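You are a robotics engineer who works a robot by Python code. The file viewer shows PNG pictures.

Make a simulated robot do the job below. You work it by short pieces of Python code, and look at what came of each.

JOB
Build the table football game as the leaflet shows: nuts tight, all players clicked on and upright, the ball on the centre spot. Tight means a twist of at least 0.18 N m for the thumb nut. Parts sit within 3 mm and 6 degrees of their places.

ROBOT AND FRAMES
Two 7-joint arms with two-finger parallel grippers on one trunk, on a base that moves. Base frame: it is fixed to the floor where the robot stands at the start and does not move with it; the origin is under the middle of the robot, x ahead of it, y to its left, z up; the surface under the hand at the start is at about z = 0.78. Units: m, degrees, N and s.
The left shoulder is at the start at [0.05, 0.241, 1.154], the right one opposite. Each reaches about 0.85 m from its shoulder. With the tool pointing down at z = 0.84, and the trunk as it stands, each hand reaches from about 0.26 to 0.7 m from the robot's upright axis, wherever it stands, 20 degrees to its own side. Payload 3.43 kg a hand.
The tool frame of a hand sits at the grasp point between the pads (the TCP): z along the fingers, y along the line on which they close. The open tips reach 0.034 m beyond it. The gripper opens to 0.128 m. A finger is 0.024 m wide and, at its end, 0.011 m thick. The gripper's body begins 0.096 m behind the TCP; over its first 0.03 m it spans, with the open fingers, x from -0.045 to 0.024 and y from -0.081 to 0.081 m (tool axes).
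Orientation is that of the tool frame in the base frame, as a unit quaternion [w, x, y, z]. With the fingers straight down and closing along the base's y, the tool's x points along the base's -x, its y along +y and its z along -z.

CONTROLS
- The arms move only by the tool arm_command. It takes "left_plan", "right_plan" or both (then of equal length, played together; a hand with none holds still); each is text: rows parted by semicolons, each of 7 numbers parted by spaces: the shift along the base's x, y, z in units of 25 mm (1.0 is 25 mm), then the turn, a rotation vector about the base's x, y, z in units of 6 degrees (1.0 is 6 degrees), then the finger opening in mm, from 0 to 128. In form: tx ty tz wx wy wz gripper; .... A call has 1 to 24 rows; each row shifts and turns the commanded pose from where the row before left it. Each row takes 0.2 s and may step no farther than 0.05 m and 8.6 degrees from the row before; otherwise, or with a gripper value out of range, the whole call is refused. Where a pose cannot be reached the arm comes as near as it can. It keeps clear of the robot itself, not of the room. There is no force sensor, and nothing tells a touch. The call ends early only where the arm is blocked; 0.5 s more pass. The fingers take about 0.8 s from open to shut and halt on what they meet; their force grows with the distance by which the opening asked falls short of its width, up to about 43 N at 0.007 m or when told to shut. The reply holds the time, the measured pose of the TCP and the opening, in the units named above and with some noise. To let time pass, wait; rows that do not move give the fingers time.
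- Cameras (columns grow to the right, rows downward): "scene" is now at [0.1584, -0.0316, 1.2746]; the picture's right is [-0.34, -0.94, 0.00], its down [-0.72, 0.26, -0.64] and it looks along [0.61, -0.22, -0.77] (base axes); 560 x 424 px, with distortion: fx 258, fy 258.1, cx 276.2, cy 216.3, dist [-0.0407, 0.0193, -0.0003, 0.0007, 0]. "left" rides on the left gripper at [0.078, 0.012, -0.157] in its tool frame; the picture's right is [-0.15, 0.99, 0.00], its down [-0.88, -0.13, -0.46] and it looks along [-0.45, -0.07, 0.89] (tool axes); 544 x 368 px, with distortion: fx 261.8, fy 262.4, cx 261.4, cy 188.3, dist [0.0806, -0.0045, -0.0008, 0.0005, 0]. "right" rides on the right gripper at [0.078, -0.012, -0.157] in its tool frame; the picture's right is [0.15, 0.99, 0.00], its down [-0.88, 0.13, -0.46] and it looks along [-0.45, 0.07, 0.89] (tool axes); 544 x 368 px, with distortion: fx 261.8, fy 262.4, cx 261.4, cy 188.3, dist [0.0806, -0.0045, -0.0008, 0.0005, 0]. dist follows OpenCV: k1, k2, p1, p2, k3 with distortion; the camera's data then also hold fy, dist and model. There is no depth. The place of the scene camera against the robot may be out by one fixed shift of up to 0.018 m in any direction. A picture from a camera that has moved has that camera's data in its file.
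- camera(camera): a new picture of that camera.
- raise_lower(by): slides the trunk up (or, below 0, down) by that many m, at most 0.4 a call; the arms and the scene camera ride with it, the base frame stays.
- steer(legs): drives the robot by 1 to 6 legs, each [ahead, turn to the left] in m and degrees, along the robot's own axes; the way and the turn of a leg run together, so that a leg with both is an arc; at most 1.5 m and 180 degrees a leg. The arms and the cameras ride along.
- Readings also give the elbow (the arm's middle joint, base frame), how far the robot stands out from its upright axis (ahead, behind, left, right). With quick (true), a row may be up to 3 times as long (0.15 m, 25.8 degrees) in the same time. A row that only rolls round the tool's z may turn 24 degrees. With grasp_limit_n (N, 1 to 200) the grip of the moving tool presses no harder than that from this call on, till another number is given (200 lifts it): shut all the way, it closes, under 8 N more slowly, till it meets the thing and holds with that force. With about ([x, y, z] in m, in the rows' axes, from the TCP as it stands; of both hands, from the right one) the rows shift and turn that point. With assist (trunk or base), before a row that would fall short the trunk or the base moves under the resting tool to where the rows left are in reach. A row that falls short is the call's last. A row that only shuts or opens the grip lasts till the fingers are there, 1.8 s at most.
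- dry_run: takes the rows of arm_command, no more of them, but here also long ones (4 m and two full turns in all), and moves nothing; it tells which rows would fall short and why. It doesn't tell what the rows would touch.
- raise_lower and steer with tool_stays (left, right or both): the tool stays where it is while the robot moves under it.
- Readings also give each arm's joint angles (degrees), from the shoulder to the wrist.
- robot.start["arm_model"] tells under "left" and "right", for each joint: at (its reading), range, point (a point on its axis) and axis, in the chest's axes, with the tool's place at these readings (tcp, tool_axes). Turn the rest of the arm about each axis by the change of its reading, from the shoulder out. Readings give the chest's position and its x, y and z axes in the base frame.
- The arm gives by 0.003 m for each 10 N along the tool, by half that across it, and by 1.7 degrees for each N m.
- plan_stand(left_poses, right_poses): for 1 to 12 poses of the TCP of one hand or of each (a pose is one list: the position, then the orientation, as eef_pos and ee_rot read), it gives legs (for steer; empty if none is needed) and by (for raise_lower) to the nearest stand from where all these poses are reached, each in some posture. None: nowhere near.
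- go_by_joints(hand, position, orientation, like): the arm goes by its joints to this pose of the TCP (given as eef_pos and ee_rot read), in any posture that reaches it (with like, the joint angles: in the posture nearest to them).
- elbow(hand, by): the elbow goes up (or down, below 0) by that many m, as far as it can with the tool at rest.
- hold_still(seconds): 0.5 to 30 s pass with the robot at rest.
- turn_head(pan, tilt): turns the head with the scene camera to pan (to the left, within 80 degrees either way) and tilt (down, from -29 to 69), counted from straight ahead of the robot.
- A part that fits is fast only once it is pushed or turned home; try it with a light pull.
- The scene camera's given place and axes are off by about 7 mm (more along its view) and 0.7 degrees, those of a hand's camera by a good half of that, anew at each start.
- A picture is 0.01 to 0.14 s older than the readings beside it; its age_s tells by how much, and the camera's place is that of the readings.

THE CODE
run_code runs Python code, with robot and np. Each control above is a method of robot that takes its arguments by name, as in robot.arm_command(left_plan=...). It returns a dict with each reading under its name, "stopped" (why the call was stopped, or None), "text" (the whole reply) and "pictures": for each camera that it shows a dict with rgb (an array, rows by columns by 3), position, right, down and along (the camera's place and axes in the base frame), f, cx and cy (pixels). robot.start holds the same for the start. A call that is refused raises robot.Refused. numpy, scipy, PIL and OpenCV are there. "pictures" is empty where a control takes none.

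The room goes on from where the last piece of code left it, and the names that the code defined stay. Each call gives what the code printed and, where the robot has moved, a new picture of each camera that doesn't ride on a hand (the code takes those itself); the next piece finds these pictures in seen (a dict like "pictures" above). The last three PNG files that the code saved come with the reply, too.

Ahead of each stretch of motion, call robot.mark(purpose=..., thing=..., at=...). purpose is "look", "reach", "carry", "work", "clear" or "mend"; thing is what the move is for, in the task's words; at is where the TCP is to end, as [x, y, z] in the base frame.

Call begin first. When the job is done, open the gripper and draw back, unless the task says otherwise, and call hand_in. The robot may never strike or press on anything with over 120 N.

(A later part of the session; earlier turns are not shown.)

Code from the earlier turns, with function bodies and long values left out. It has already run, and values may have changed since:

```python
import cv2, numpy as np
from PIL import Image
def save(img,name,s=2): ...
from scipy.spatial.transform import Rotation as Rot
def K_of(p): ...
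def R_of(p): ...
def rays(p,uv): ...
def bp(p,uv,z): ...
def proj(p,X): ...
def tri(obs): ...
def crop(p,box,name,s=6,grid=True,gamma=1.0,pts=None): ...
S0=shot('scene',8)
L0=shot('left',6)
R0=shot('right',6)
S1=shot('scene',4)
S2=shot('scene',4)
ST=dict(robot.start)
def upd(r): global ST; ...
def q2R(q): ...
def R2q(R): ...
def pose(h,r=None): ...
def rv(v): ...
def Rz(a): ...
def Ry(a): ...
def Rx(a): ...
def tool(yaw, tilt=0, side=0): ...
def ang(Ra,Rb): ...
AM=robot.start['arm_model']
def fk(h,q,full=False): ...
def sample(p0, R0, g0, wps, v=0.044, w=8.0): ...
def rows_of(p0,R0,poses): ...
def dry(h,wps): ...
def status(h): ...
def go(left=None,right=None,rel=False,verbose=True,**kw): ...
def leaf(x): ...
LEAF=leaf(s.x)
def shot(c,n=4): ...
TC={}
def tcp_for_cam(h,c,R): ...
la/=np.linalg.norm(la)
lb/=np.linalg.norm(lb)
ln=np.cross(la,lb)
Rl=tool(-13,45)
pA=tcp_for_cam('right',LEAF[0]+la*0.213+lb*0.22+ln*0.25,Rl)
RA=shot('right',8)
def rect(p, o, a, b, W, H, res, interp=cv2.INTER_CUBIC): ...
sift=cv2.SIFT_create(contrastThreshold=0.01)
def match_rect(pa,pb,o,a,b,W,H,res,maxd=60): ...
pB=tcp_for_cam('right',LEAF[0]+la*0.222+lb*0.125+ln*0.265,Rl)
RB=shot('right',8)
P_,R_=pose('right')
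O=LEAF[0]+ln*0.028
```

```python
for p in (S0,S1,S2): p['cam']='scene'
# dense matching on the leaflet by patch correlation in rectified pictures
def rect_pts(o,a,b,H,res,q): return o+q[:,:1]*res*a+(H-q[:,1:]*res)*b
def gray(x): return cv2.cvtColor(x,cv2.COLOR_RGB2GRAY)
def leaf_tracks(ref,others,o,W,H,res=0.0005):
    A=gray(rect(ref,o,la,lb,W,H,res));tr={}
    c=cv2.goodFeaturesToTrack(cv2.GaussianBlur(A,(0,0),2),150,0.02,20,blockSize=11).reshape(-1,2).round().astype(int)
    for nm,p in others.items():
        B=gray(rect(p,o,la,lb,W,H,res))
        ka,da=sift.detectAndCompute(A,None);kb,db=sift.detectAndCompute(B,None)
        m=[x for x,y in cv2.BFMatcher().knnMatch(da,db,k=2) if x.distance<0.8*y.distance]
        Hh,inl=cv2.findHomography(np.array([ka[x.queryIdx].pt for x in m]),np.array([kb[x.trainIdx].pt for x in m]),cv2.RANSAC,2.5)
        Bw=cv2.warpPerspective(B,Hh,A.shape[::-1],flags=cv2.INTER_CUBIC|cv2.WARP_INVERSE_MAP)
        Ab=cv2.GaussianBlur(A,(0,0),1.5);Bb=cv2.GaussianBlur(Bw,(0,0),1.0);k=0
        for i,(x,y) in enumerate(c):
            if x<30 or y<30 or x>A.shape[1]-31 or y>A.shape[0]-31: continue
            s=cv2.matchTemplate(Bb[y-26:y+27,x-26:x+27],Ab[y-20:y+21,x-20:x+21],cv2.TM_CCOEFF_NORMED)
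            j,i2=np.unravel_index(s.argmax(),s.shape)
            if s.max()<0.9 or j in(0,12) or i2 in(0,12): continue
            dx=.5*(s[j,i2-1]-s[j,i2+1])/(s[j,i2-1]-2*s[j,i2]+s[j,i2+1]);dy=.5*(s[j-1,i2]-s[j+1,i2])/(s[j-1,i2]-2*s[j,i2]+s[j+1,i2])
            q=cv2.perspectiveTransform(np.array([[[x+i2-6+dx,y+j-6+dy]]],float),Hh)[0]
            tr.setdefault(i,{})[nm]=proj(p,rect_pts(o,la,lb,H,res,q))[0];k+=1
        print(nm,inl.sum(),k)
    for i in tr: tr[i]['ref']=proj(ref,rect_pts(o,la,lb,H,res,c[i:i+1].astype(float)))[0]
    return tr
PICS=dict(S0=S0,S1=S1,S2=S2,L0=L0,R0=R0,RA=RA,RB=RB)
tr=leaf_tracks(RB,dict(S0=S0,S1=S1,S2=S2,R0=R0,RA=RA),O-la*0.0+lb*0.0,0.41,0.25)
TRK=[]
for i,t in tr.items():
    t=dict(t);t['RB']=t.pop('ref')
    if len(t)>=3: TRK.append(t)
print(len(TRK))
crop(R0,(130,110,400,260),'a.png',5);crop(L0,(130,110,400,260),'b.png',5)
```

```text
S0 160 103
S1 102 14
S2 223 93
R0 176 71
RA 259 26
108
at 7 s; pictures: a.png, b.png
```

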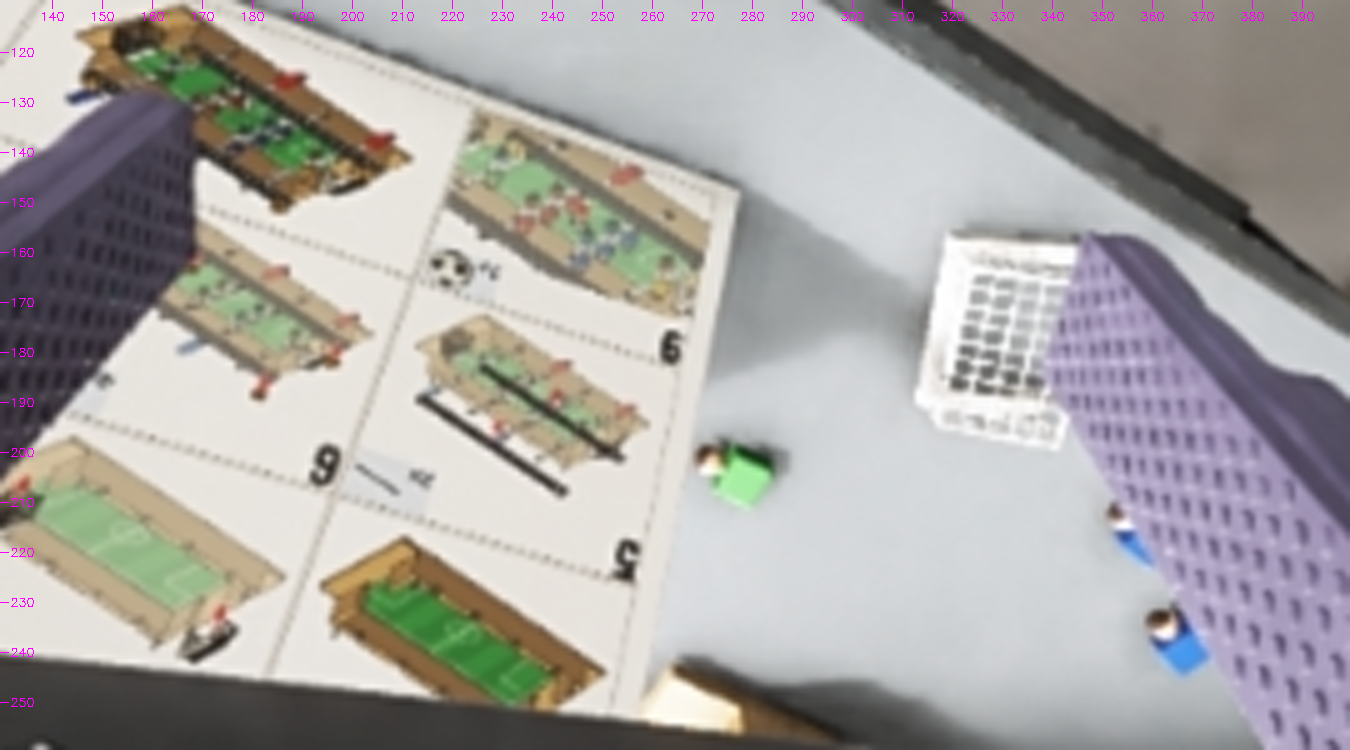

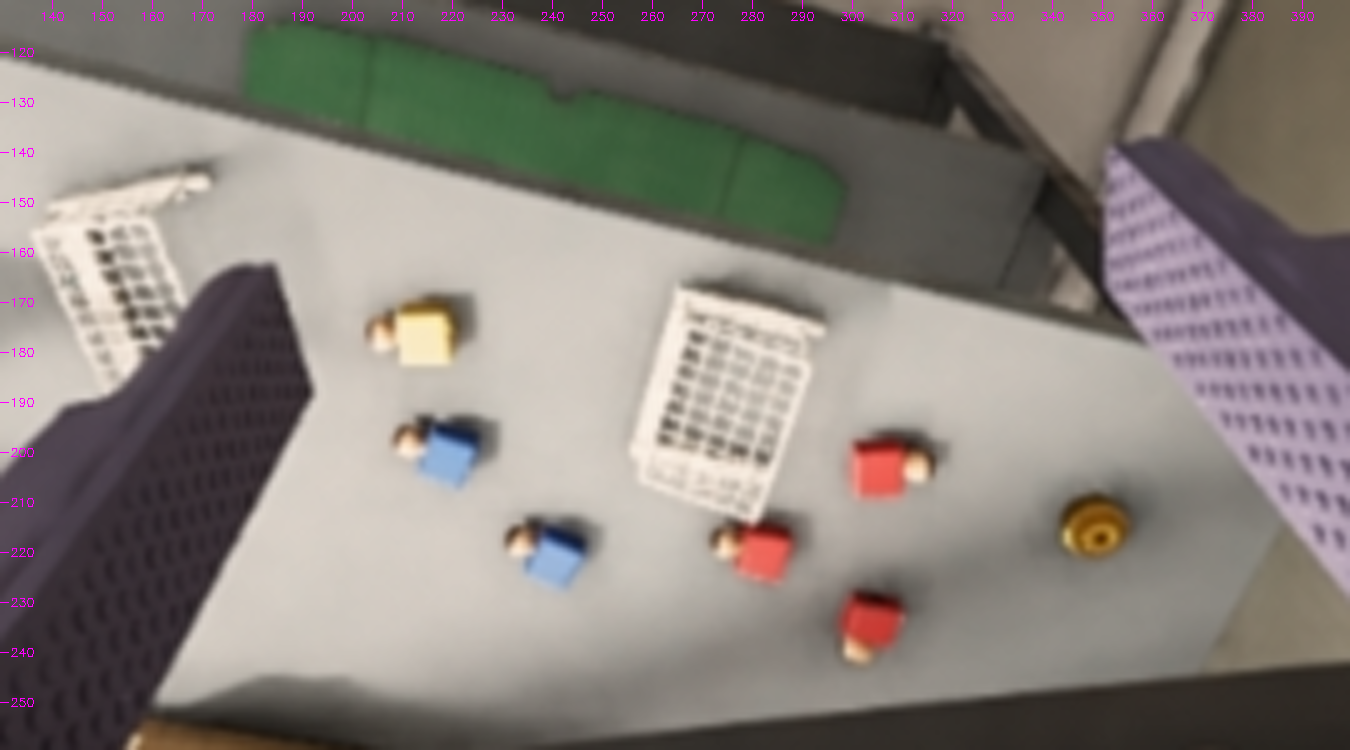

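```python
from scipy.sparse import lil_matrix
CAL={'left':np.zeros(6),'right':np.zeros(6),'scene':np.zeros(6),'shift':np.zeros(3)}
def cal(p,C=None,d=None):
    C=C or CAL;c=p['cam'];R=R_of(p);m=C[c]
    pos=p['position']+R@m[:3];R=R@rv(m[3:])
    if c=='scene':
        hd=p['r']['robot x, y, heading'][2] if 'r' in p and 'robot x, y, heading' in p['r'] else 0
        pos=pos+Rz(hd)@C['shift']
    if d is not None: pos=pos+d[:3];R=rv(d[3:])@R
    q=dict(p);q['position']=pos;q['right'],q['down'],q['along']=R.T;return q
def toolcam(h,C=None):
    # hand camera in the tool frame
    s=1 if h=='left' else -1
    R=NOMR[h]
    p=dict(L0 if h=='left' else R0);p['position']=np.array([0.078,0.012*s,-0.157]);p['right'],p['down'],p['along']=R.T
    return cal(p,C)
NOMR={}
Rr=np.mean([pose('right',p['r'])[1].T@R_of(p) for p in(R0,RA,RB)],0);u_,_,vt_=np.linalg.svd(Rr);NOMR['right']=u_@vt_
M_=np.diag([1,-1,1.]);NOMR['left']=M_@NOMR['right']@np.diag([-1,1,1.])
print(NOMR,TC['left'][1])
for h in('left','right'):
    print(h,proj(toolcam(h),[[.012,-.064,.034],[-.012,-.064,.034],[.012,.064,.034],[-.012,.064,.034]]))
man=[dict(S0=(223,232.5),S1=(457.5,318.5),R0=(277.5,147.5),L0=(92,152)),
 dict(S0=(15.5,219),S1=(326.6,171.6),L0=(348.8,215.5)),
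 dict(S0=(133,230),S1=(383.8,240.3),L0=(205.5,175.8)),
 dict(S0=(133,214.3),S1=(393.8,229.7),L0=(211,197.3),R0=(353.5,212.8)),
 dict(S0=(119,202.8),S1=(391.2,212.3),L0=(233.6,217.3),R0=(362,234)),
 dict(S0=(209,196.5),S1=(472.2,275.8),L0=(120.8,207.8),R0=(271,201.3)),
 dict(S0=(43.3,223.3),S1=(337.2,186.6),L0=(313.2,202.5)),
 dict(S0=(202,169.8),S1=(488,246.7),R0=(265,242.5)),
 dict(S1=(293.5,166.5),R0=(512.5,246.5))]
def BA(pics,tracks,extra=None,sig_p=0.0008,sig_r=0.12,C0=None,prior=1.0,verbose=True):
    names=list(pics);npic=len(names)
    C0=C0 or CAL
    X0=np.array([tri([(cal(pics[k],C0),v) for k,v in t.items() if k!='w'])[0] for t in tracks])
    ob={k:([i for i,t in enumerate(tracks) if k in t],np.array([t[k] for t in tracks if k in t],float).reshape(-1,2),np.array([t.get('w',1.) for t in tracks if k in t])) for k in names}
    def unp(x): return dict(left=x[:6],right=x[6:12],scene=x[12:18],shift=x[18:21]),x[21:21+6*npic].reshape(-1,6),x[21+6*npic:].reshape(-1,3)
    sg=np.r_[[.0025]*3,[np.radians(.3)]*3,[.0025]*3,[np.radians(.3)]*3,[.004,.004,.007],[np.radians(.5)]*3,[.008]*3]*prior
    sp=np.tile(np.r_[[sig_p]*3,[np.radians(sig_r)]*3],npic)
    def f(x):
        C,D,X=unp(x);res=[]
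        for j,k in enumerate(names):
            idx,uv,w=ob[k]
            if idx: res.append(((proj(cal(pics[k],C,D[j]),X[idx])-uv)*w[:,None]).ravel()/0.4)
        res+=[x[:21]/sg,D.ravel()/sp]
        if extra: res.append(extra(C))
        return np.concatenate(res)
    x0=np.r_[C0['left'],C0['right'],C0['scene'],C0['shift'],np.zeros(6*npic),X0.ravel()]
    m=len(f(x0));J=lil_matrix((m,len(x0)),dtype=int);J[:,:21]=1;row=0
    for j,k in enumerate(names):
        for i in ob[k][0]:
            J[row:row+2,21+6*j:27+6*j]=1;J[row:row+2,21+6*npic+3*i:24+6*npic+3*i]=1;row+=2
    nobs=row;row+=21
    for i in range(6*npic): J[row+i,21+i]=1
    from scipy.optimize._numdiff import approx_derivative,group_columns
    Js=J.tocsr();grp=group_columns(Js);x=x0.copy()
    for it in range(12):
        r_=f(x);Jm=approx_derivative(f,x,method='2-point',abs_step=1e-6,sparsity=(Js,grp)).toarray()
        w=np.ones(m);w[:nobs]=1/np.sqrt(np.maximum(1,np.abs(r_[:nobs])/1.5))
        A=Jm*w[:,None];Hs=A.T@A;dx=-np.linalg.solve(Hs+1e-6*np.eye(len(x)),A.T@(r_*w));x=x+dx
        if np.abs(dx).max()<2e-6: break
    C,D,X=unp(x);r_=f(x);sd=np.sqrt(np.diag(np.linalg.inv(Hs))[:21])
    if verbose:
        print('rms px',np.sqrt(np.mean(r_[:nobs]**2))*.4)
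        for i,k in enumerate(['left','right','scene']): print(k,'mm',C[k][:3]*1e3,'deg',np.degrees(C[k][3:]),'sd',sd[6*i:6*i+3]*1e3,np.degrees(sd[6*i+3:6*i+6]))
        print('shift',C['shift']*1e3)
        for j,k in enumerate(names): print('  ',k,(D[j][:3]*1e3).round(1),np.degrees(D[j][3:]).round(2))
    return C,dict(zip(names,D)),X
FT=np.array([[.012,-.064,.034],[-.012,-.064,.034],[.012,.064,.034],[-.012,.064,.034]])
FUV={'left':np.array([(184.3,162),(192.2,187.5),(350.8,138.3),(350.8,167)]),'right':np.array([(168,130.5),(168.3,159.5),(347,155.8),(338.8,184.5)])}
def extra(C): return np.concatenate([(proj(toolcam(h,C),FT)-FUV[h]).ravel()/1.0 for h in FUV])
for t in man: t['w']=0.6
C,D,X=BA(PICS,TRK+man,extra)
print(extra(C));print(X[-len(man):])
```

```text
{'right': array([[ 0.1468, -0.8807, -0.4504],
       [ 0.9892,  0.1305,  0.0672],
       [-0.0004, -0.4554,  0.8903]]), 'left': array([[-0.1468, -0.8807, -0.4504],
       [ 0.9892, -0.1305, -0.0672],
       [ 0.0004, -0.4554,  0.8903]])} [[-0.1467 -0.8806 -0.4505]
 [ 0.9892 -0.1289 -0.0702]
 [ 0.0038 -0.4559  0.89  ]]
left [[177.0983 163.8101]
 [185.812  190.9724]
 [343.9426 140.0929]
 [343.94   169.7336]]
right [[178.9424 140.1226]
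 [178.938  169.745 ]
 [345.784  163.7946]
 [337.0527 190.9739]]
rms px 0.06629200372061579
left mm [-4.144   1.2134 -0.87  ] deg [-0.2106 -0.2356 -0.185 ] sd [0.9723 0.9207 1.0648] [0.2233 0.2242 0.1755]
right mm [ 2.6925  4.1443 11.3172] deg [-0.2889  0.1279 -0.0587] sd [0.5974 0.7151 0.8496] [0.1764 0.1335 0.1148]
scene mm [-3.5779  3.0311 -0.3836] deg [ 0.0585 -0.1401 -0.2245] sd [1.2498 2.8805 2.9826] [0.1267 0.1458 0.1354]
shift [-7.5565  1.9935 -4.6794]
   S0 [-0.3  0.   0.3] [-0.04 -0.    0.05]
   S1 [-0.   0.1 -0.4] [-0.02  0.05 -0.03]
   S2 [ 0.2 -0.1  0. ] [-0.03 -0.03  0.01]
   L0 [0.1 0.1 0.2] [-0.01 -0.03  0.03]
   R0 [ 0.1 -0.3 -0. ] [ 0.02 -0.04  0.04]
   RA [-0.4 -0.7 -0.7] [-0.03  0.06 -0.05]
   RB [0.3 0.8 0.6] [ 0.06 -0.02  0.  ]
[-0.2084 -0.8181  0.1849  0.7885 -0.0847 -0.5018 -0.5254  0.5145  1.0578 -0.9961  1.3633  2.0491 -0.4621 -0.3771 -1.6562  0.0128]
[[ 0.5287 -0.027   0.7833]
 [ 0.7356  0.4505  0.7878]
 [ 0.6014  0.1723  0.7901]
 [ 0.6516  0.1713  0.7895]
 [ 0.7061  0.2075  0.7892]
 [ 0.6497 -0.0173  0.7893]
 [ 0.6906  0.3775  0.793 ]
 [ 0.7613 -0.0159  0.793 ]
 [ 0.6893  0.554   0.7809]]
at 7 s; pictures: none, as the robot has not moved
```

```python
C,D,X=BA(PICS,TRK+man,extra,prior=1.8);CAL=C;print(extra(C));print(X[-len(man):])
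ZT=0.781
cS0,cS1,cS2,cL0,cR0=[cal(p) for p in(S0,S1,S2,L0,R0)]
fr=bp(cS0,(546.5,281.5),ZT);fl=bp(cS1,(293.5,166.5),ZT);print(fr,fl,np.linalg.norm(fl-fr),np.degrees(np.arctan2(*(fl-fr)[:2])))
TH=-np.degrees(np.arctan2(*(fl-fr)[:2]));U=Rz(TH)[:,0];V=Rz(TH)[:,1]
def uv_(X): X=np.array(X);return X@Rz(TH)
def W(u,v,z): return Rz(TH)@np.array([u,v,z])
print('front',uv_(fr),uv_(fl),'back',uv_(bp(cS1,(545,203),ZT)),uv_(bp(cS2,(200,165),ZT)))
pp=dict(studFL=[(51.3,139.8),(388.7,138.3)],studBL=[(90.3,102.8),(437.5,126.8)],studFR=[(175.8,141.5),(490.3,205)],studBR=[(195,102.8),(545.5,182.8)],
 baseFL=[(50.3,165.3),(369.6,153.3)],baseFR=[(201,167),(487,243.5)],centre=[(138.7,142.8),(446,180)],holeRB=[(198.7,137.3),(511.7,215)],wallFRtop=[(183.5,150),(486.5,218)])
for k,(a,b) in pp.items():
    x,e=tri([(cS0,a),(cS1,b)]);print(k,uv_(x),e[0])
def topdown(p,z,u0,u1,v0,v1,res,name=None,grid=0.05):
    im=rect(p,W(u0,v1,z),-V,U,v1-v0,u1-u0,res);im=np.ascontiguousarray(im)
    for u in np.arange(np.ceil(u0/grid)*grid,u1,grid):
        y=int((u1-u)/res);cv2.line(im,(0,y),(10,y),(255,0,255),1);cv2.putText(im,'%.2f'%u,(12,y+4),0,.4,(255,0,255),1)
    for v in np.arange(np.ceil(v0/grid)*grid,v1,grid):
        x=int((v1-v)/res);cv2.line(im,(x,0),(x,10),(255,0,255),1);cv2.putText(im,'%.2f'%v,(x-15,22),0,.4,(255,0,255),1)
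    if name: Image.fromarray(im).save(name)
    return im
topdown(cS0,ZT+0.005,0.35,1.1,-0.6,0.85,0.001,'a.png',0.1)
topdown(cS1,ZT+0.005,0.35,1.1,0.0,0.9,0.0007,'b.png')
```

```text
rms px 0.06594401711355198
left mm [-4.4092  0.8188 -1.0052] deg [-0.3272 -0.1797 -0.2384] sd [1.3284 1.2701 1.1504] [0.3199 0.3133 0.2073]
right mm [ 2.7305  3.8341 12.3517] deg [-0.3597  0.12   -0.1036] sd [0.6638 0.8446 0.8931] [0.2169 0.1549 0.1262]
scene mm [-3.8609  4.0274  0.3022] deg [ 0.0815 -0.1709 -0.2713] sd [1.359  4.5123 4.5012] [0.1329 0.1612 0.1539]
shift [-6.6993  1.2481 -4.2538]
   S0 [-0.2 -0.   0.2] [-0.05 -0.01  0.04]
   S1 [ 0.   0.1 -0.4] [-0.03  0.05 -0.03]
   S2 [ 0.1 -0.   0.1] [-0.02 -0.04 -0.  ]
   L0 [0.1 0.1 0.1] [ 0.   -0.02  0.02]
   R0 [ 0.1 -0.4  0.1] [-0.01 -0.06  0.03]
   RA [-0.5 -0.6 -0.7] [-0.02  0.07 -0.04]
   RB [0.3 0.8 0.5] [ 0.06 -0.01  0.02]
[-0.0878 -0.9173  0.276   0.6668  0.0037 -0.3961 -0.5003  0.5772  0.5343 -1.2934  0.8673  1.9319  0.0319 -0.3891 -1.2703  0.1362]
[[ 0.5297 -0.0273  0.7827]
 [ 0.7375  0.4515  0.786 ]
 [ 0.6024  0.1722  0.7893]
 [ 0.6528  0.1712  0.7886]
 [ 0.7074  0.2076  0.7882]
 [ 0.6508 -0.0175  0.7887]
 [ 0.6921  0.3781  0.7915]
 [ 0.7627 -0.016   0.7921]
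 [ 0.6906  0.5547  0.7793]]
[ 0.1859 -0.6305  0.781 ] [0.6897 0.5541 0.781 ] 1.287297477212565 23.03655099080096
front [ 0.4178 -0.5075  0.781 ] [0.4178 0.7798 0.781 ] back [1.0282 0.3402 0.781 ] [ 0.9845 -0.5076  0.781 ]
studFL [0.7318 0.7113 0.8595] 0.0005079060290074162
studBL [0.9275 0.698  0.8723] 0.0002352847555597059
studFR [0.7255 0.3424 0.8722] 0.0003910689526819225
studBR [0.9494 0.3524 0.8686] 0.000258765833302812
baseFL [0.7155 0.7605 0.7788] 0.0010135166486286403
baseFR [0.7399 0.2984 0.7742] 0.0009415624417478761
centre [0.8254 0.5211 0.794 ] 0.00010075031199873763
holeRB [0.8737 0.3379 0.7895] 0.0002456638768233721
wallFRtop [0.7414 0.3367 0.831 ] 0.002010257165651766
at 7 s; pictures: a.png, b.png
```

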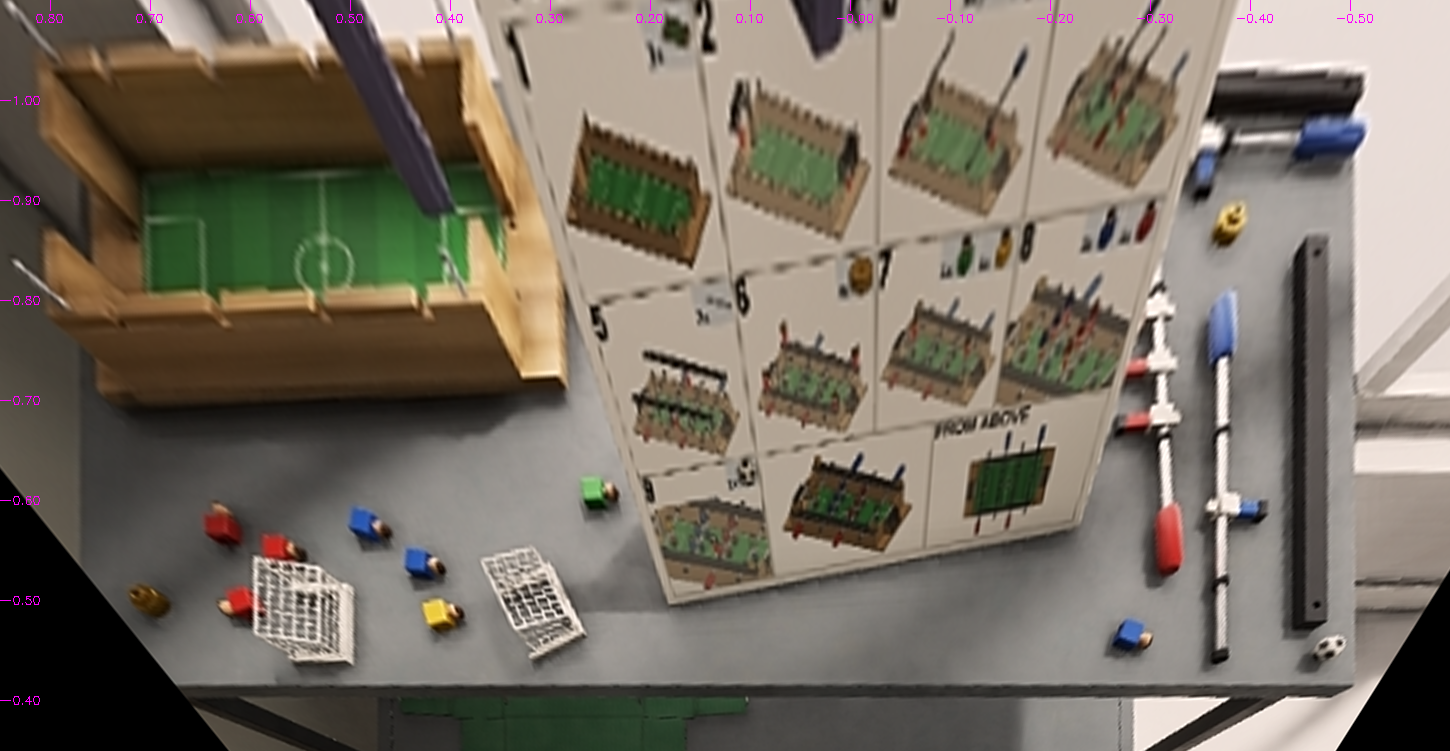

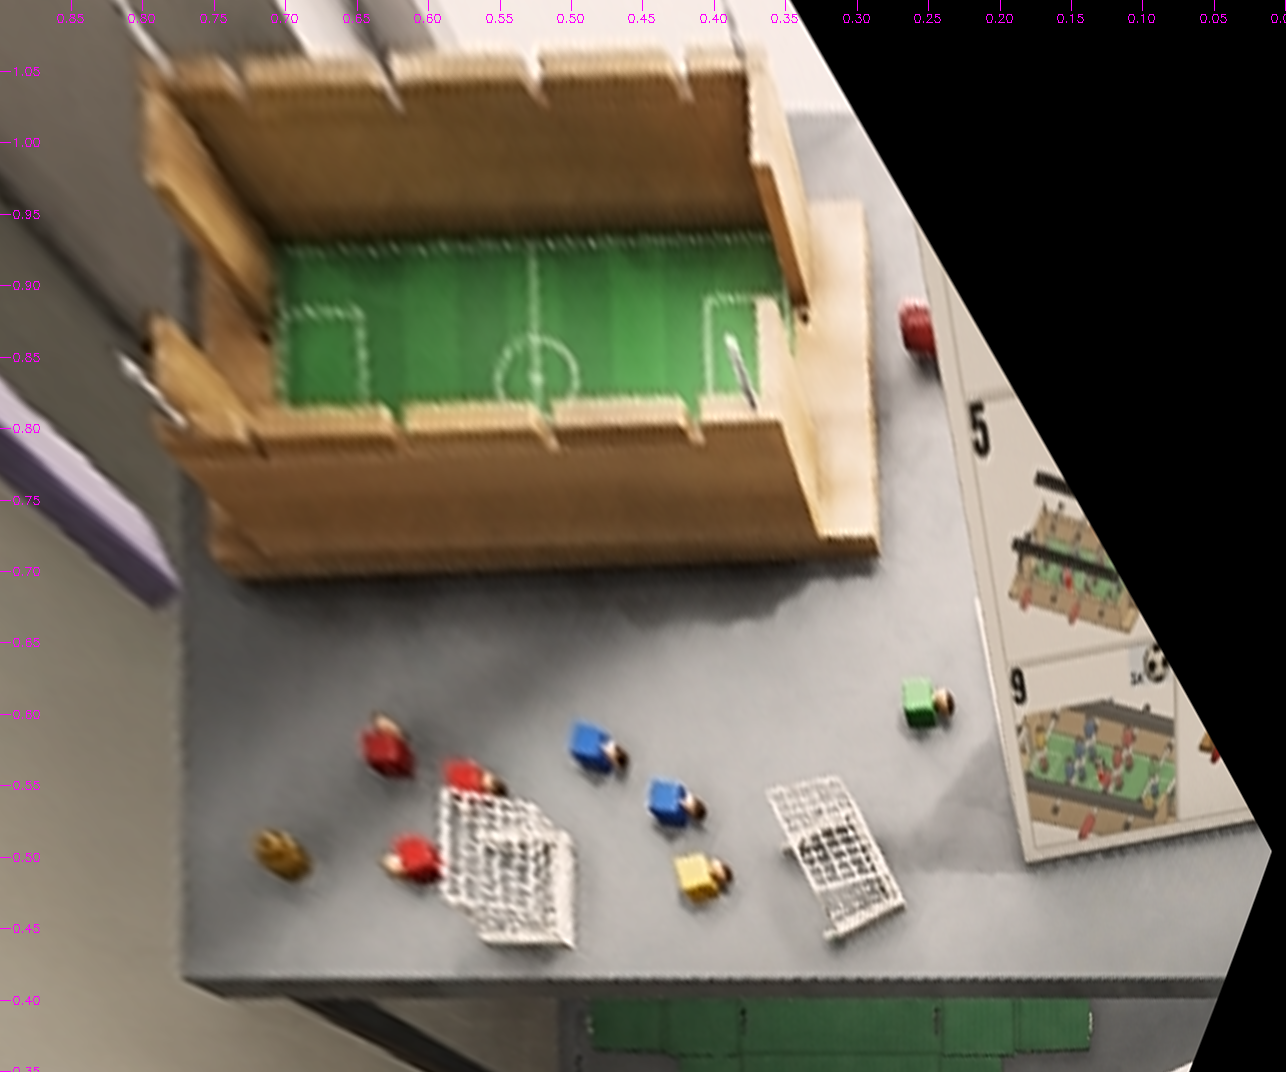

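```python
def after_legs(legs,start=None):
    x,y,h=start if start is not None else ST['robot x, y, heading'];out=[]
    for a,t in legs:
        t=np.radians(t);h0=np.radians(h)
        if abs(t)<1e-6: x+=a*np.cos(h0);y+=a*np.sin(h0)
        else: x+=a/t*(np.sin(h0+t)-np.sin(h0));y-=a/t*(np.cos(h0+t)-np.cos(h0))
        h+=np.degrees(t);out.append((x,y,h))
    return out
def PS(left=None,right=None):
    kw={}
    if left: kw['left_poses']=[[*map(float,p),*R2q(R)] for p,R in left]
    if right: kw['right_poses']=[[*map(float,p),*R2q(R)] for p,R in right]
    try: r=robot.plan_stand(**kw)
    except robot.Refused as e: print('refused',e);return
    t=r['text'].replace('\n',' | ')
    if r.get('legs'):
        x,y,h=after_legs(r['legs'])[-1];t+='  => u,v %s head-TH %.0f'%(uv_([x,y,0])[:2],h-TH)
    print(t);return r
for nm,(u,v) in dict(BL=(0.93,0.70),BR=(0.94,0.345),FL=(0.72,0.70),FR=(0.725,0.345),rail=(1.0,-0.3)).items():
    for h in('left','right'):
        print(nm,h,end=': ');r=PS(**{h:[(W(u,v,0.90),tool(TH))]})
```

```text
BL left: legs: None | by: None
BL right: legs: None | by: None
BR left: legs: None | by: None
BR right: legs: None | by: None
FL left: legs: [[0.0, 56.3], [0.2704, 0.0], [0.0, -116.3]] | by: 0.0  => u,v [0.0526 0.2644] head-TH -37
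FL right: legs: [[0.0, 56.3], [0.2704, 0.0], [0.0, 33.7]] | by: 0.0  => u,v [0.0526 0.2644] head-TH 113
FR left: legs: [[0.075, 0.0], [0.0, -60.0]] | by: 0.0  => u,v [0.0716 0.0281] head-TH -37
FR right: legs: [[0.0, 45.0], [0.2121, 0.0], [0.0, -15.0]] | by: 0.0  => u,v [0.0819 0.1954] head-TH 53
rail left: legs: [[0.0, -74.1], [1.092, 0.0], [0.0, 74.1]] | by: 0.0  => u,v [ 0.6889 -0.8507] head-TH 23
rail right: legs: [[0.0, -81.3], [0.9865, 0.0], [0.0, 171.3]] | by: 0.0  => u,v [ 0.5215 -0.8403] head-TH 113
at 7 s; pictures: scene
```

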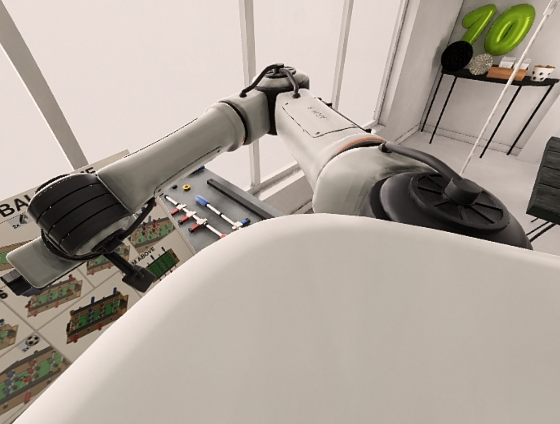

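```python
robot.mark(purpose='look',thing='room for the base at the table',at=list(map(float,pose('right')[0])))
r=upd(robot.turn_head(pan=0,tilt=69))
S3=shot('scene',4);save(S3['rgb'],'a.png',2.5);cS3=cal(S3);print(cS3['position'],r['stands out'])
```

```text
[0.1252 0.0049 1.2427] [0.547, 0.28, 0.531, 0.55]
at 8 s; pictures: scene, a.png
```

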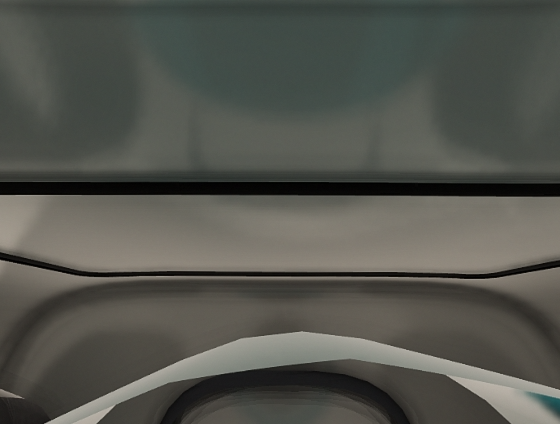

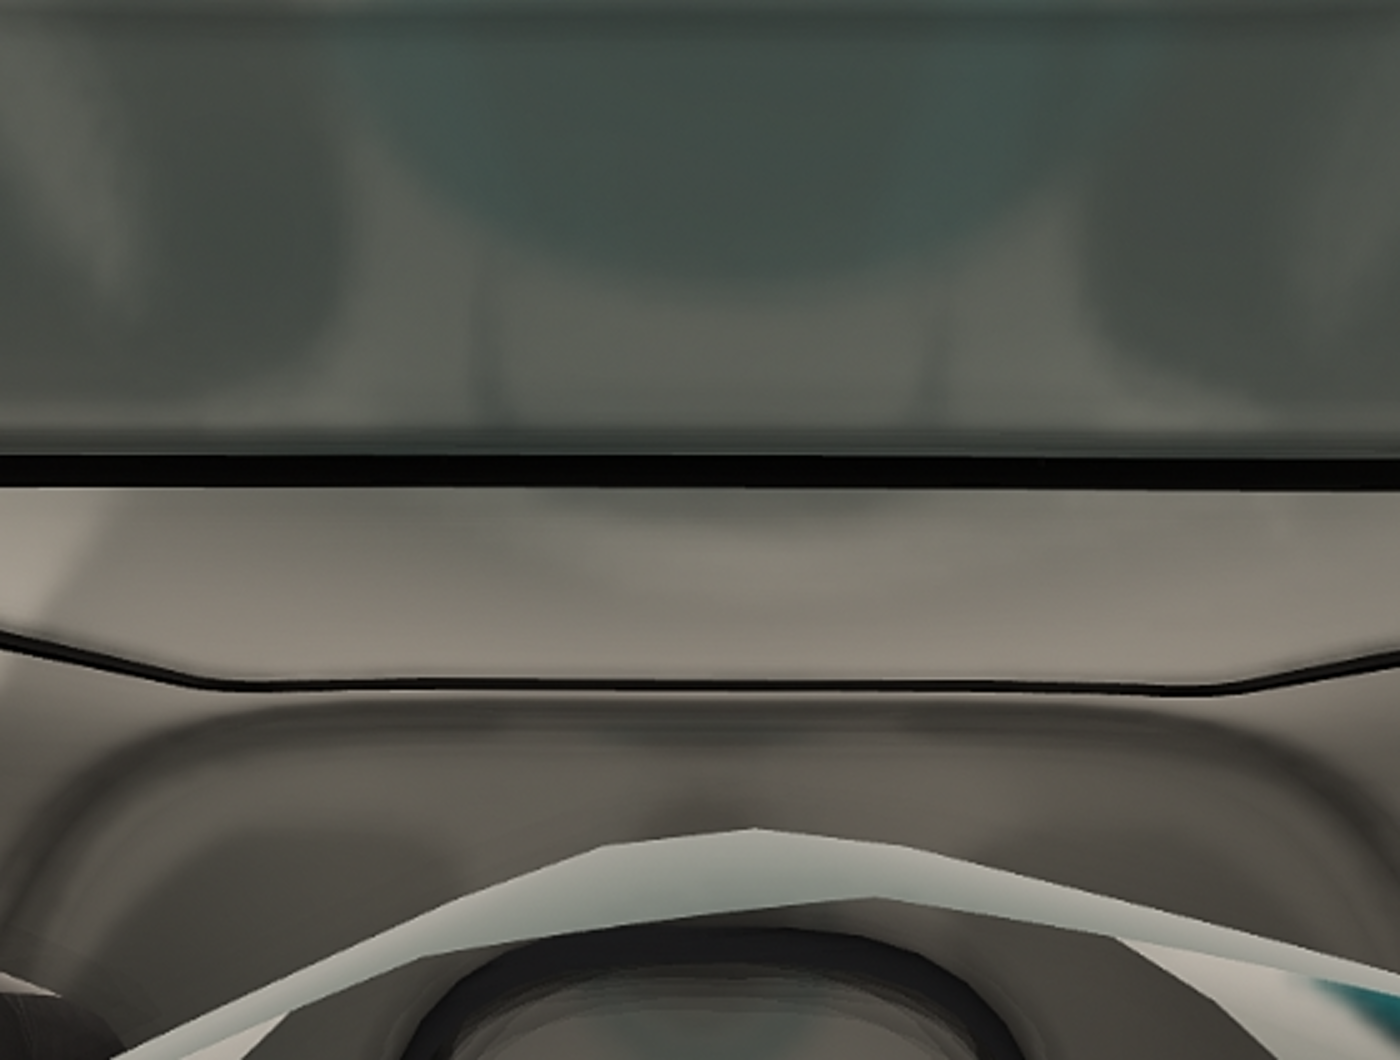

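```python
wl=[dict(p=[0.30,0.30,1.03],R=tool(-80))]
wr=[dict(p=[0.27,-0.37,1.0],R=tool(-10,0))]
r=dry('left',wl);r=dry('right',wr)
robot.mark(purpose='clear',thing='hands in for driving',at=[0.27,-0.37,1.0])
r=go(left=wl,right=wr)
print(r['stands out'])
L1=shot('left',4);R1=shot('right',4)
save(L1['rgb'],'a.png',2.5);save(R1['rgb'],'b.png',2.5)
```

```text
every row is in reach
every row is in reach
left p [0.2985 0.2991 1.0317] grip 128.1 q [106.1, 76.2, -80.4, 133.0, 110.5, -105.6, -20.3] elbow [0.137, 0.536, 1.1822] chest 1.152 | err mm [-1.5 -0.9  1.7] deg 0.22 rows 11 t 11.1
right p [ 0.2693 -0.3698  1.0012] grip 127.9 q [108.3, 94.6, -86.8, 135.2, -75.2, 106.0, -127.3] elbow [0.0466, -0.5512, 1.1476] chest 1.152 | err mm [-0.7  0.2  1.2] deg 0.26 rows 11 t 11.1
[0.381, 0.28, 0.6, 0.614]
at 11 s; pictures: scene, a.png, b.png
```

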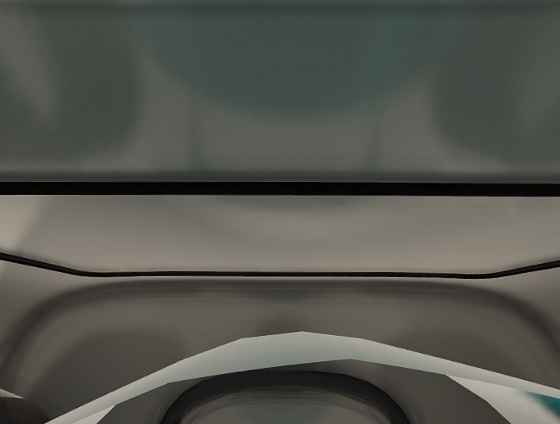

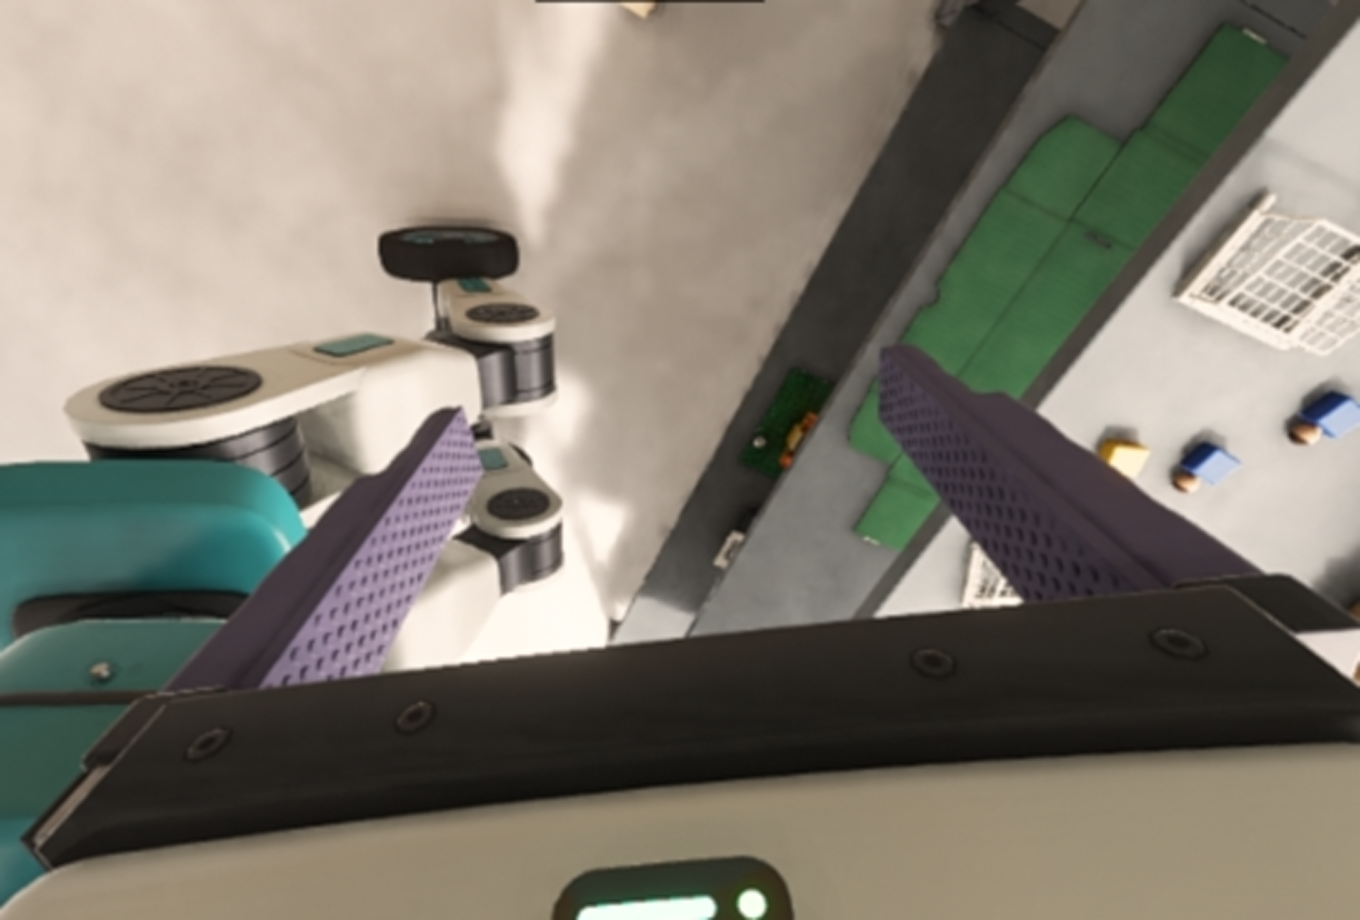

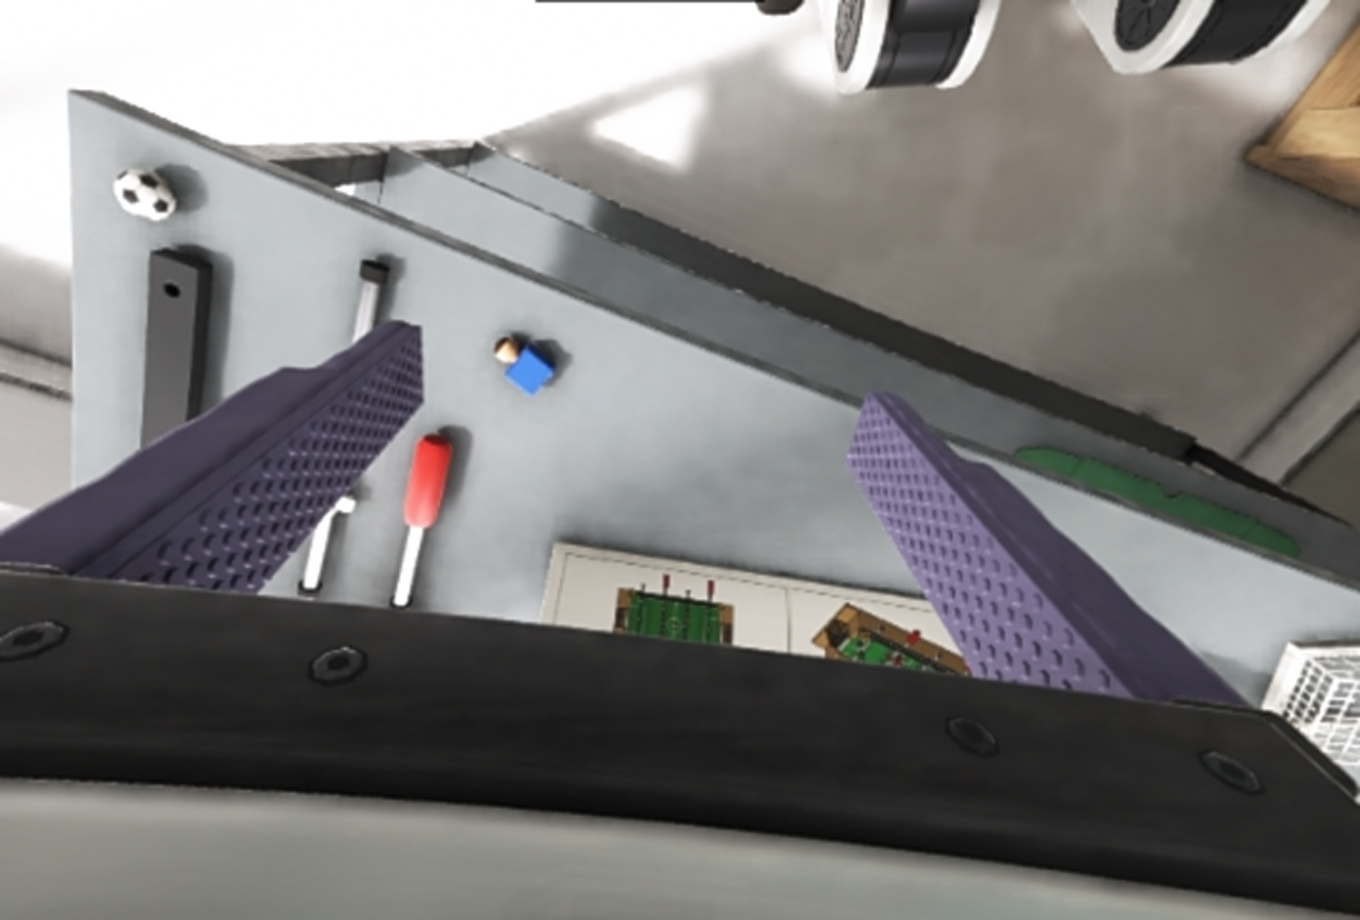

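```python
cL1,cR1=cal(L1),cal(R1)
for z in(0.0,0.1,0.2): print('wheel',z,bp(cL1,[(151.5,97),(207,97),(180,90.5),(180,112)],z).round(3).tolist())
for z in(0.3,0.4,0.5): print('knee',z,bp(cL1,[(222,130),(205,119)],z).round(3).tolist())
for z in(0.5,0.6,0.7): print('hip',z,bp(cL1,[(26,163),(70,143),(130,134)],z).round(3).tolist())
print('right knee',tri([(cR1,(345,37)),(cS0,(327,398))]), 'left knee',tri([(cR1,(455,29)),(cL1,(222,131))]))
# shelf edges: find u,z of lines along v from two views
def edge_uz(obs):
    A=[];b=[]
    for p,uv in obs:
        d=uv_(rays(p,uv)[0]);o=uv_(p['position']);n=np.array([d[2],-d[0]]);n/=np.linalg.norm(n);A.append(n);b.append(n@o[[0,2]])
    x=np.linalg.lstsq(np.array(A),np.array(b),rcond=None)[0];return x,(np.array(A)@x-b).round(4)
print('low shelf',edge_uz([(cL1,(308,135)),(cL1,(360,38)),(cR1,(300,116)),(cR1,(420,158)),(cS0,(250,339)),(cL0,(200,84))]))
print('mid shelf',edge_uz([(cL1,(400,55)),(cL1,(290,232)),(cR1,(300,133)),(cS0,(250,311)),(cL0,(100,72))]))
print('top edge',edge_uz([(cL1,(480,87)),(cR1,(280,141)),(cS0,(250,264.5)),(cL0,(150,124.5))]))
print('cab corner',uv_(bp(cL1,(256,7),0)),uv_(bp(cR1,(499,62),0)))
print(ST['trunk travel left (down, up)'])
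```

```text
wheel 0.0 [[-0.173, 0.188, 0.0], [0.061, 0.198, 0.0], [-0.05, 0.219, 0.0], [-0.061, 0.131, 0.0]]
wheel 0.1 [[-0.134, 0.204, 0.1], [0.081, 0.213, 0.1], [-0.021, 0.232, 0.1], [-0.031, 0.152, 0.1]]
wheel 0.2 [[-0.094, 0.22, 0.2], [0.1, 0.228, 0.2], [0.008, 0.246, 0.2], [-0.002, 0.173, 0.2]]
knee 0.3 [[0.163, 0.139, 0.3], [0.108, 0.174, 0.3]]
knee 0.4 [[0.177, 0.166, 0.4], [0.129, 0.197, 0.4]]
knee 0.5 [[0.192, 0.193, 0.5], [0.15, 0.22, 0.5]]
hip 0.5 [[-0.332, 0.081, 0.5], [-0.205, 0.142, 0.5], [-0.048, 0.173, 0.5]]
hip 0.6 [[-0.241, 0.124, 0.6], [-0.132, 0.176, 0.6], [0.002, 0.203, 0.6]]
hip 0.7 [[-0.15, 0.167, 0.7], [-0.06, 0.21, 0.7], [0.051, 0.232, 0.7]]
right knee (array([ 0.1738, -0.1729,  0.4492]), [0.0069224888947342226, 0.006922488894734204]) left knee (array([0.1714, 0.1413, 0.3226]), [0.005522385351006689, 0.005522385351006758])
low shelf (array([ 0.4892, -0.1272]), array([-0.0004, -0.0064,  0.0197, -0.0051,  0.0099, -0.0178]))
mid shelf (array([0.4566, 0.3985]), array([-0.0016,  0.0034,  0.0195, -0.0006, -0.0206]))
top edge (array([0.4192, 0.7798]), array([-0.0003,  0.0011,  0.001 , -0.0018]))
cab corner [0.0449 0.5742 0.    ] [0.0548 0.6    0.    ]
[-0.325, 0.076]
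at 11 s; pictures: none, as the robot has not moved
```

```python
r=dry('right',[dict(p=W(0.48,0.3,0.95),R=tool(TH+65,30))]);print({k:v for k,v in r.items() if k!='pictures'})
def jac(h,q):
    P,R,pts,axs=fk(h,q,True);return P,R,np.r_[np.cross(axs,P-pts).T,axs.T],pts
LIM=np.array(AM['right']['range'])
def ik_step(h,q,p,R,Wt=np.ones(7),qref=None,kn=0.0,it=20):
    q=np.array(q,float)
    for i in range(it):
        P,Rc,J,pts=jac(h,q);e=np.r_[p-P,Rot.from_matrix(R@Rc.T).as_rotvec()]
        w=Wt.copy()
        for k in range(4):
            Ji=(J*w).T@np.linalg.inv((J*w)@J.T+1e-5*np.eye(6));dq=Ji@e
            if qref is not None and i==0: dq=dq+(np.eye(7)-Ji@J)@(w>1e-4)*0+(np.eye(7)-Ji@J)@(kn*np.radians(qref-q))
            bad=((q+np.degrees(dq)>LIM[:,1])&(dq>0))|((q+np.degrees(dq)<LIM[:,0])&(dq<0))
            if not (bad&(w>1e-5)).any(): break
            w[bad]=1e-6
        m=np.abs(dq).max()
        if m>0.3: dq*=0.3/m
        q=np.clip(q+np.degrees(dq),LIM[:,0],LIM[:,1])
        if np.linalg.norm(e)<1e-5 and i>0: break
    return q,np.linalg.norm(e)
def emu(h,q0,poses,chest,hd=0,**kw):
    q=np.array(q0,float);out=[];Rb=Rz(hd)
    for p,R,g in poses:
        q,e=ik_step(h,q,Rb.T@(p-chest),Rb.T@R,**kw);out.append((q,e))
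    return out
DATA=[('right',R0['r'],RA['r']),('right',RA['r'],RB['r']),('right',RB['r'],R1['r']),('left',L0['r'],L1['r'])]
for h,a,b in DATA:
    p0,R0_=pose(h,a);p1,R1_=pose(h,b)
    o=emu(h,a[h+'_joint angles'],sample(p0,R0_,0,[dict(p=p1,R=R1_,n=15)]),np.array(b['chest position']))
    print(o[-1][0].round(1),b[h+'_joint angles'],(fk(h,o[-1][0],True)[2][3]+b['chest position']).round(3),b[h+'_elbow'])
```

```text
every row is in reach
{'stopped': None, 'text': 'every row is in reach', 'every row is in reach': ''}
[  94.1   51.8  -83.8  117.2 -127.6   87.1 -103.1] [103.7, 52.0, -95.3, 117.0, -124.3, 82.0, -99.7] [ 0.257 -0.473  1.171] [0.2504, -0.4714, 1.2015]
[  96.2   56.  -101.2  131.5 -136.9   84.2  -86.1] [95.7, 56.2, -100.4, 131.3, -136.8, 84.2, -86.8] [ 0.24  -0.488  1.171] [0.2403, -0.49, 1.1673]
[ 110.4   94.4  -89.2  135.2  -75.5  105.7 -127.1] [108.3, 94.6, -86.8, 135.2, -75.2, 106.0, -127.3] [ 0.046 -0.552  1.151] [0.0466, -0.5512, 1.1476]
[  94.6   75.5  -67.8  132.9  109.6 -108.4  -19.4] [106.1, 76.2, -80.4, 133.0, 110.5, -105.6, -20.3] [0.144 0.536 1.167] [0.137, 0.536, 1.1822]
at 11 s; pictures: scene
```

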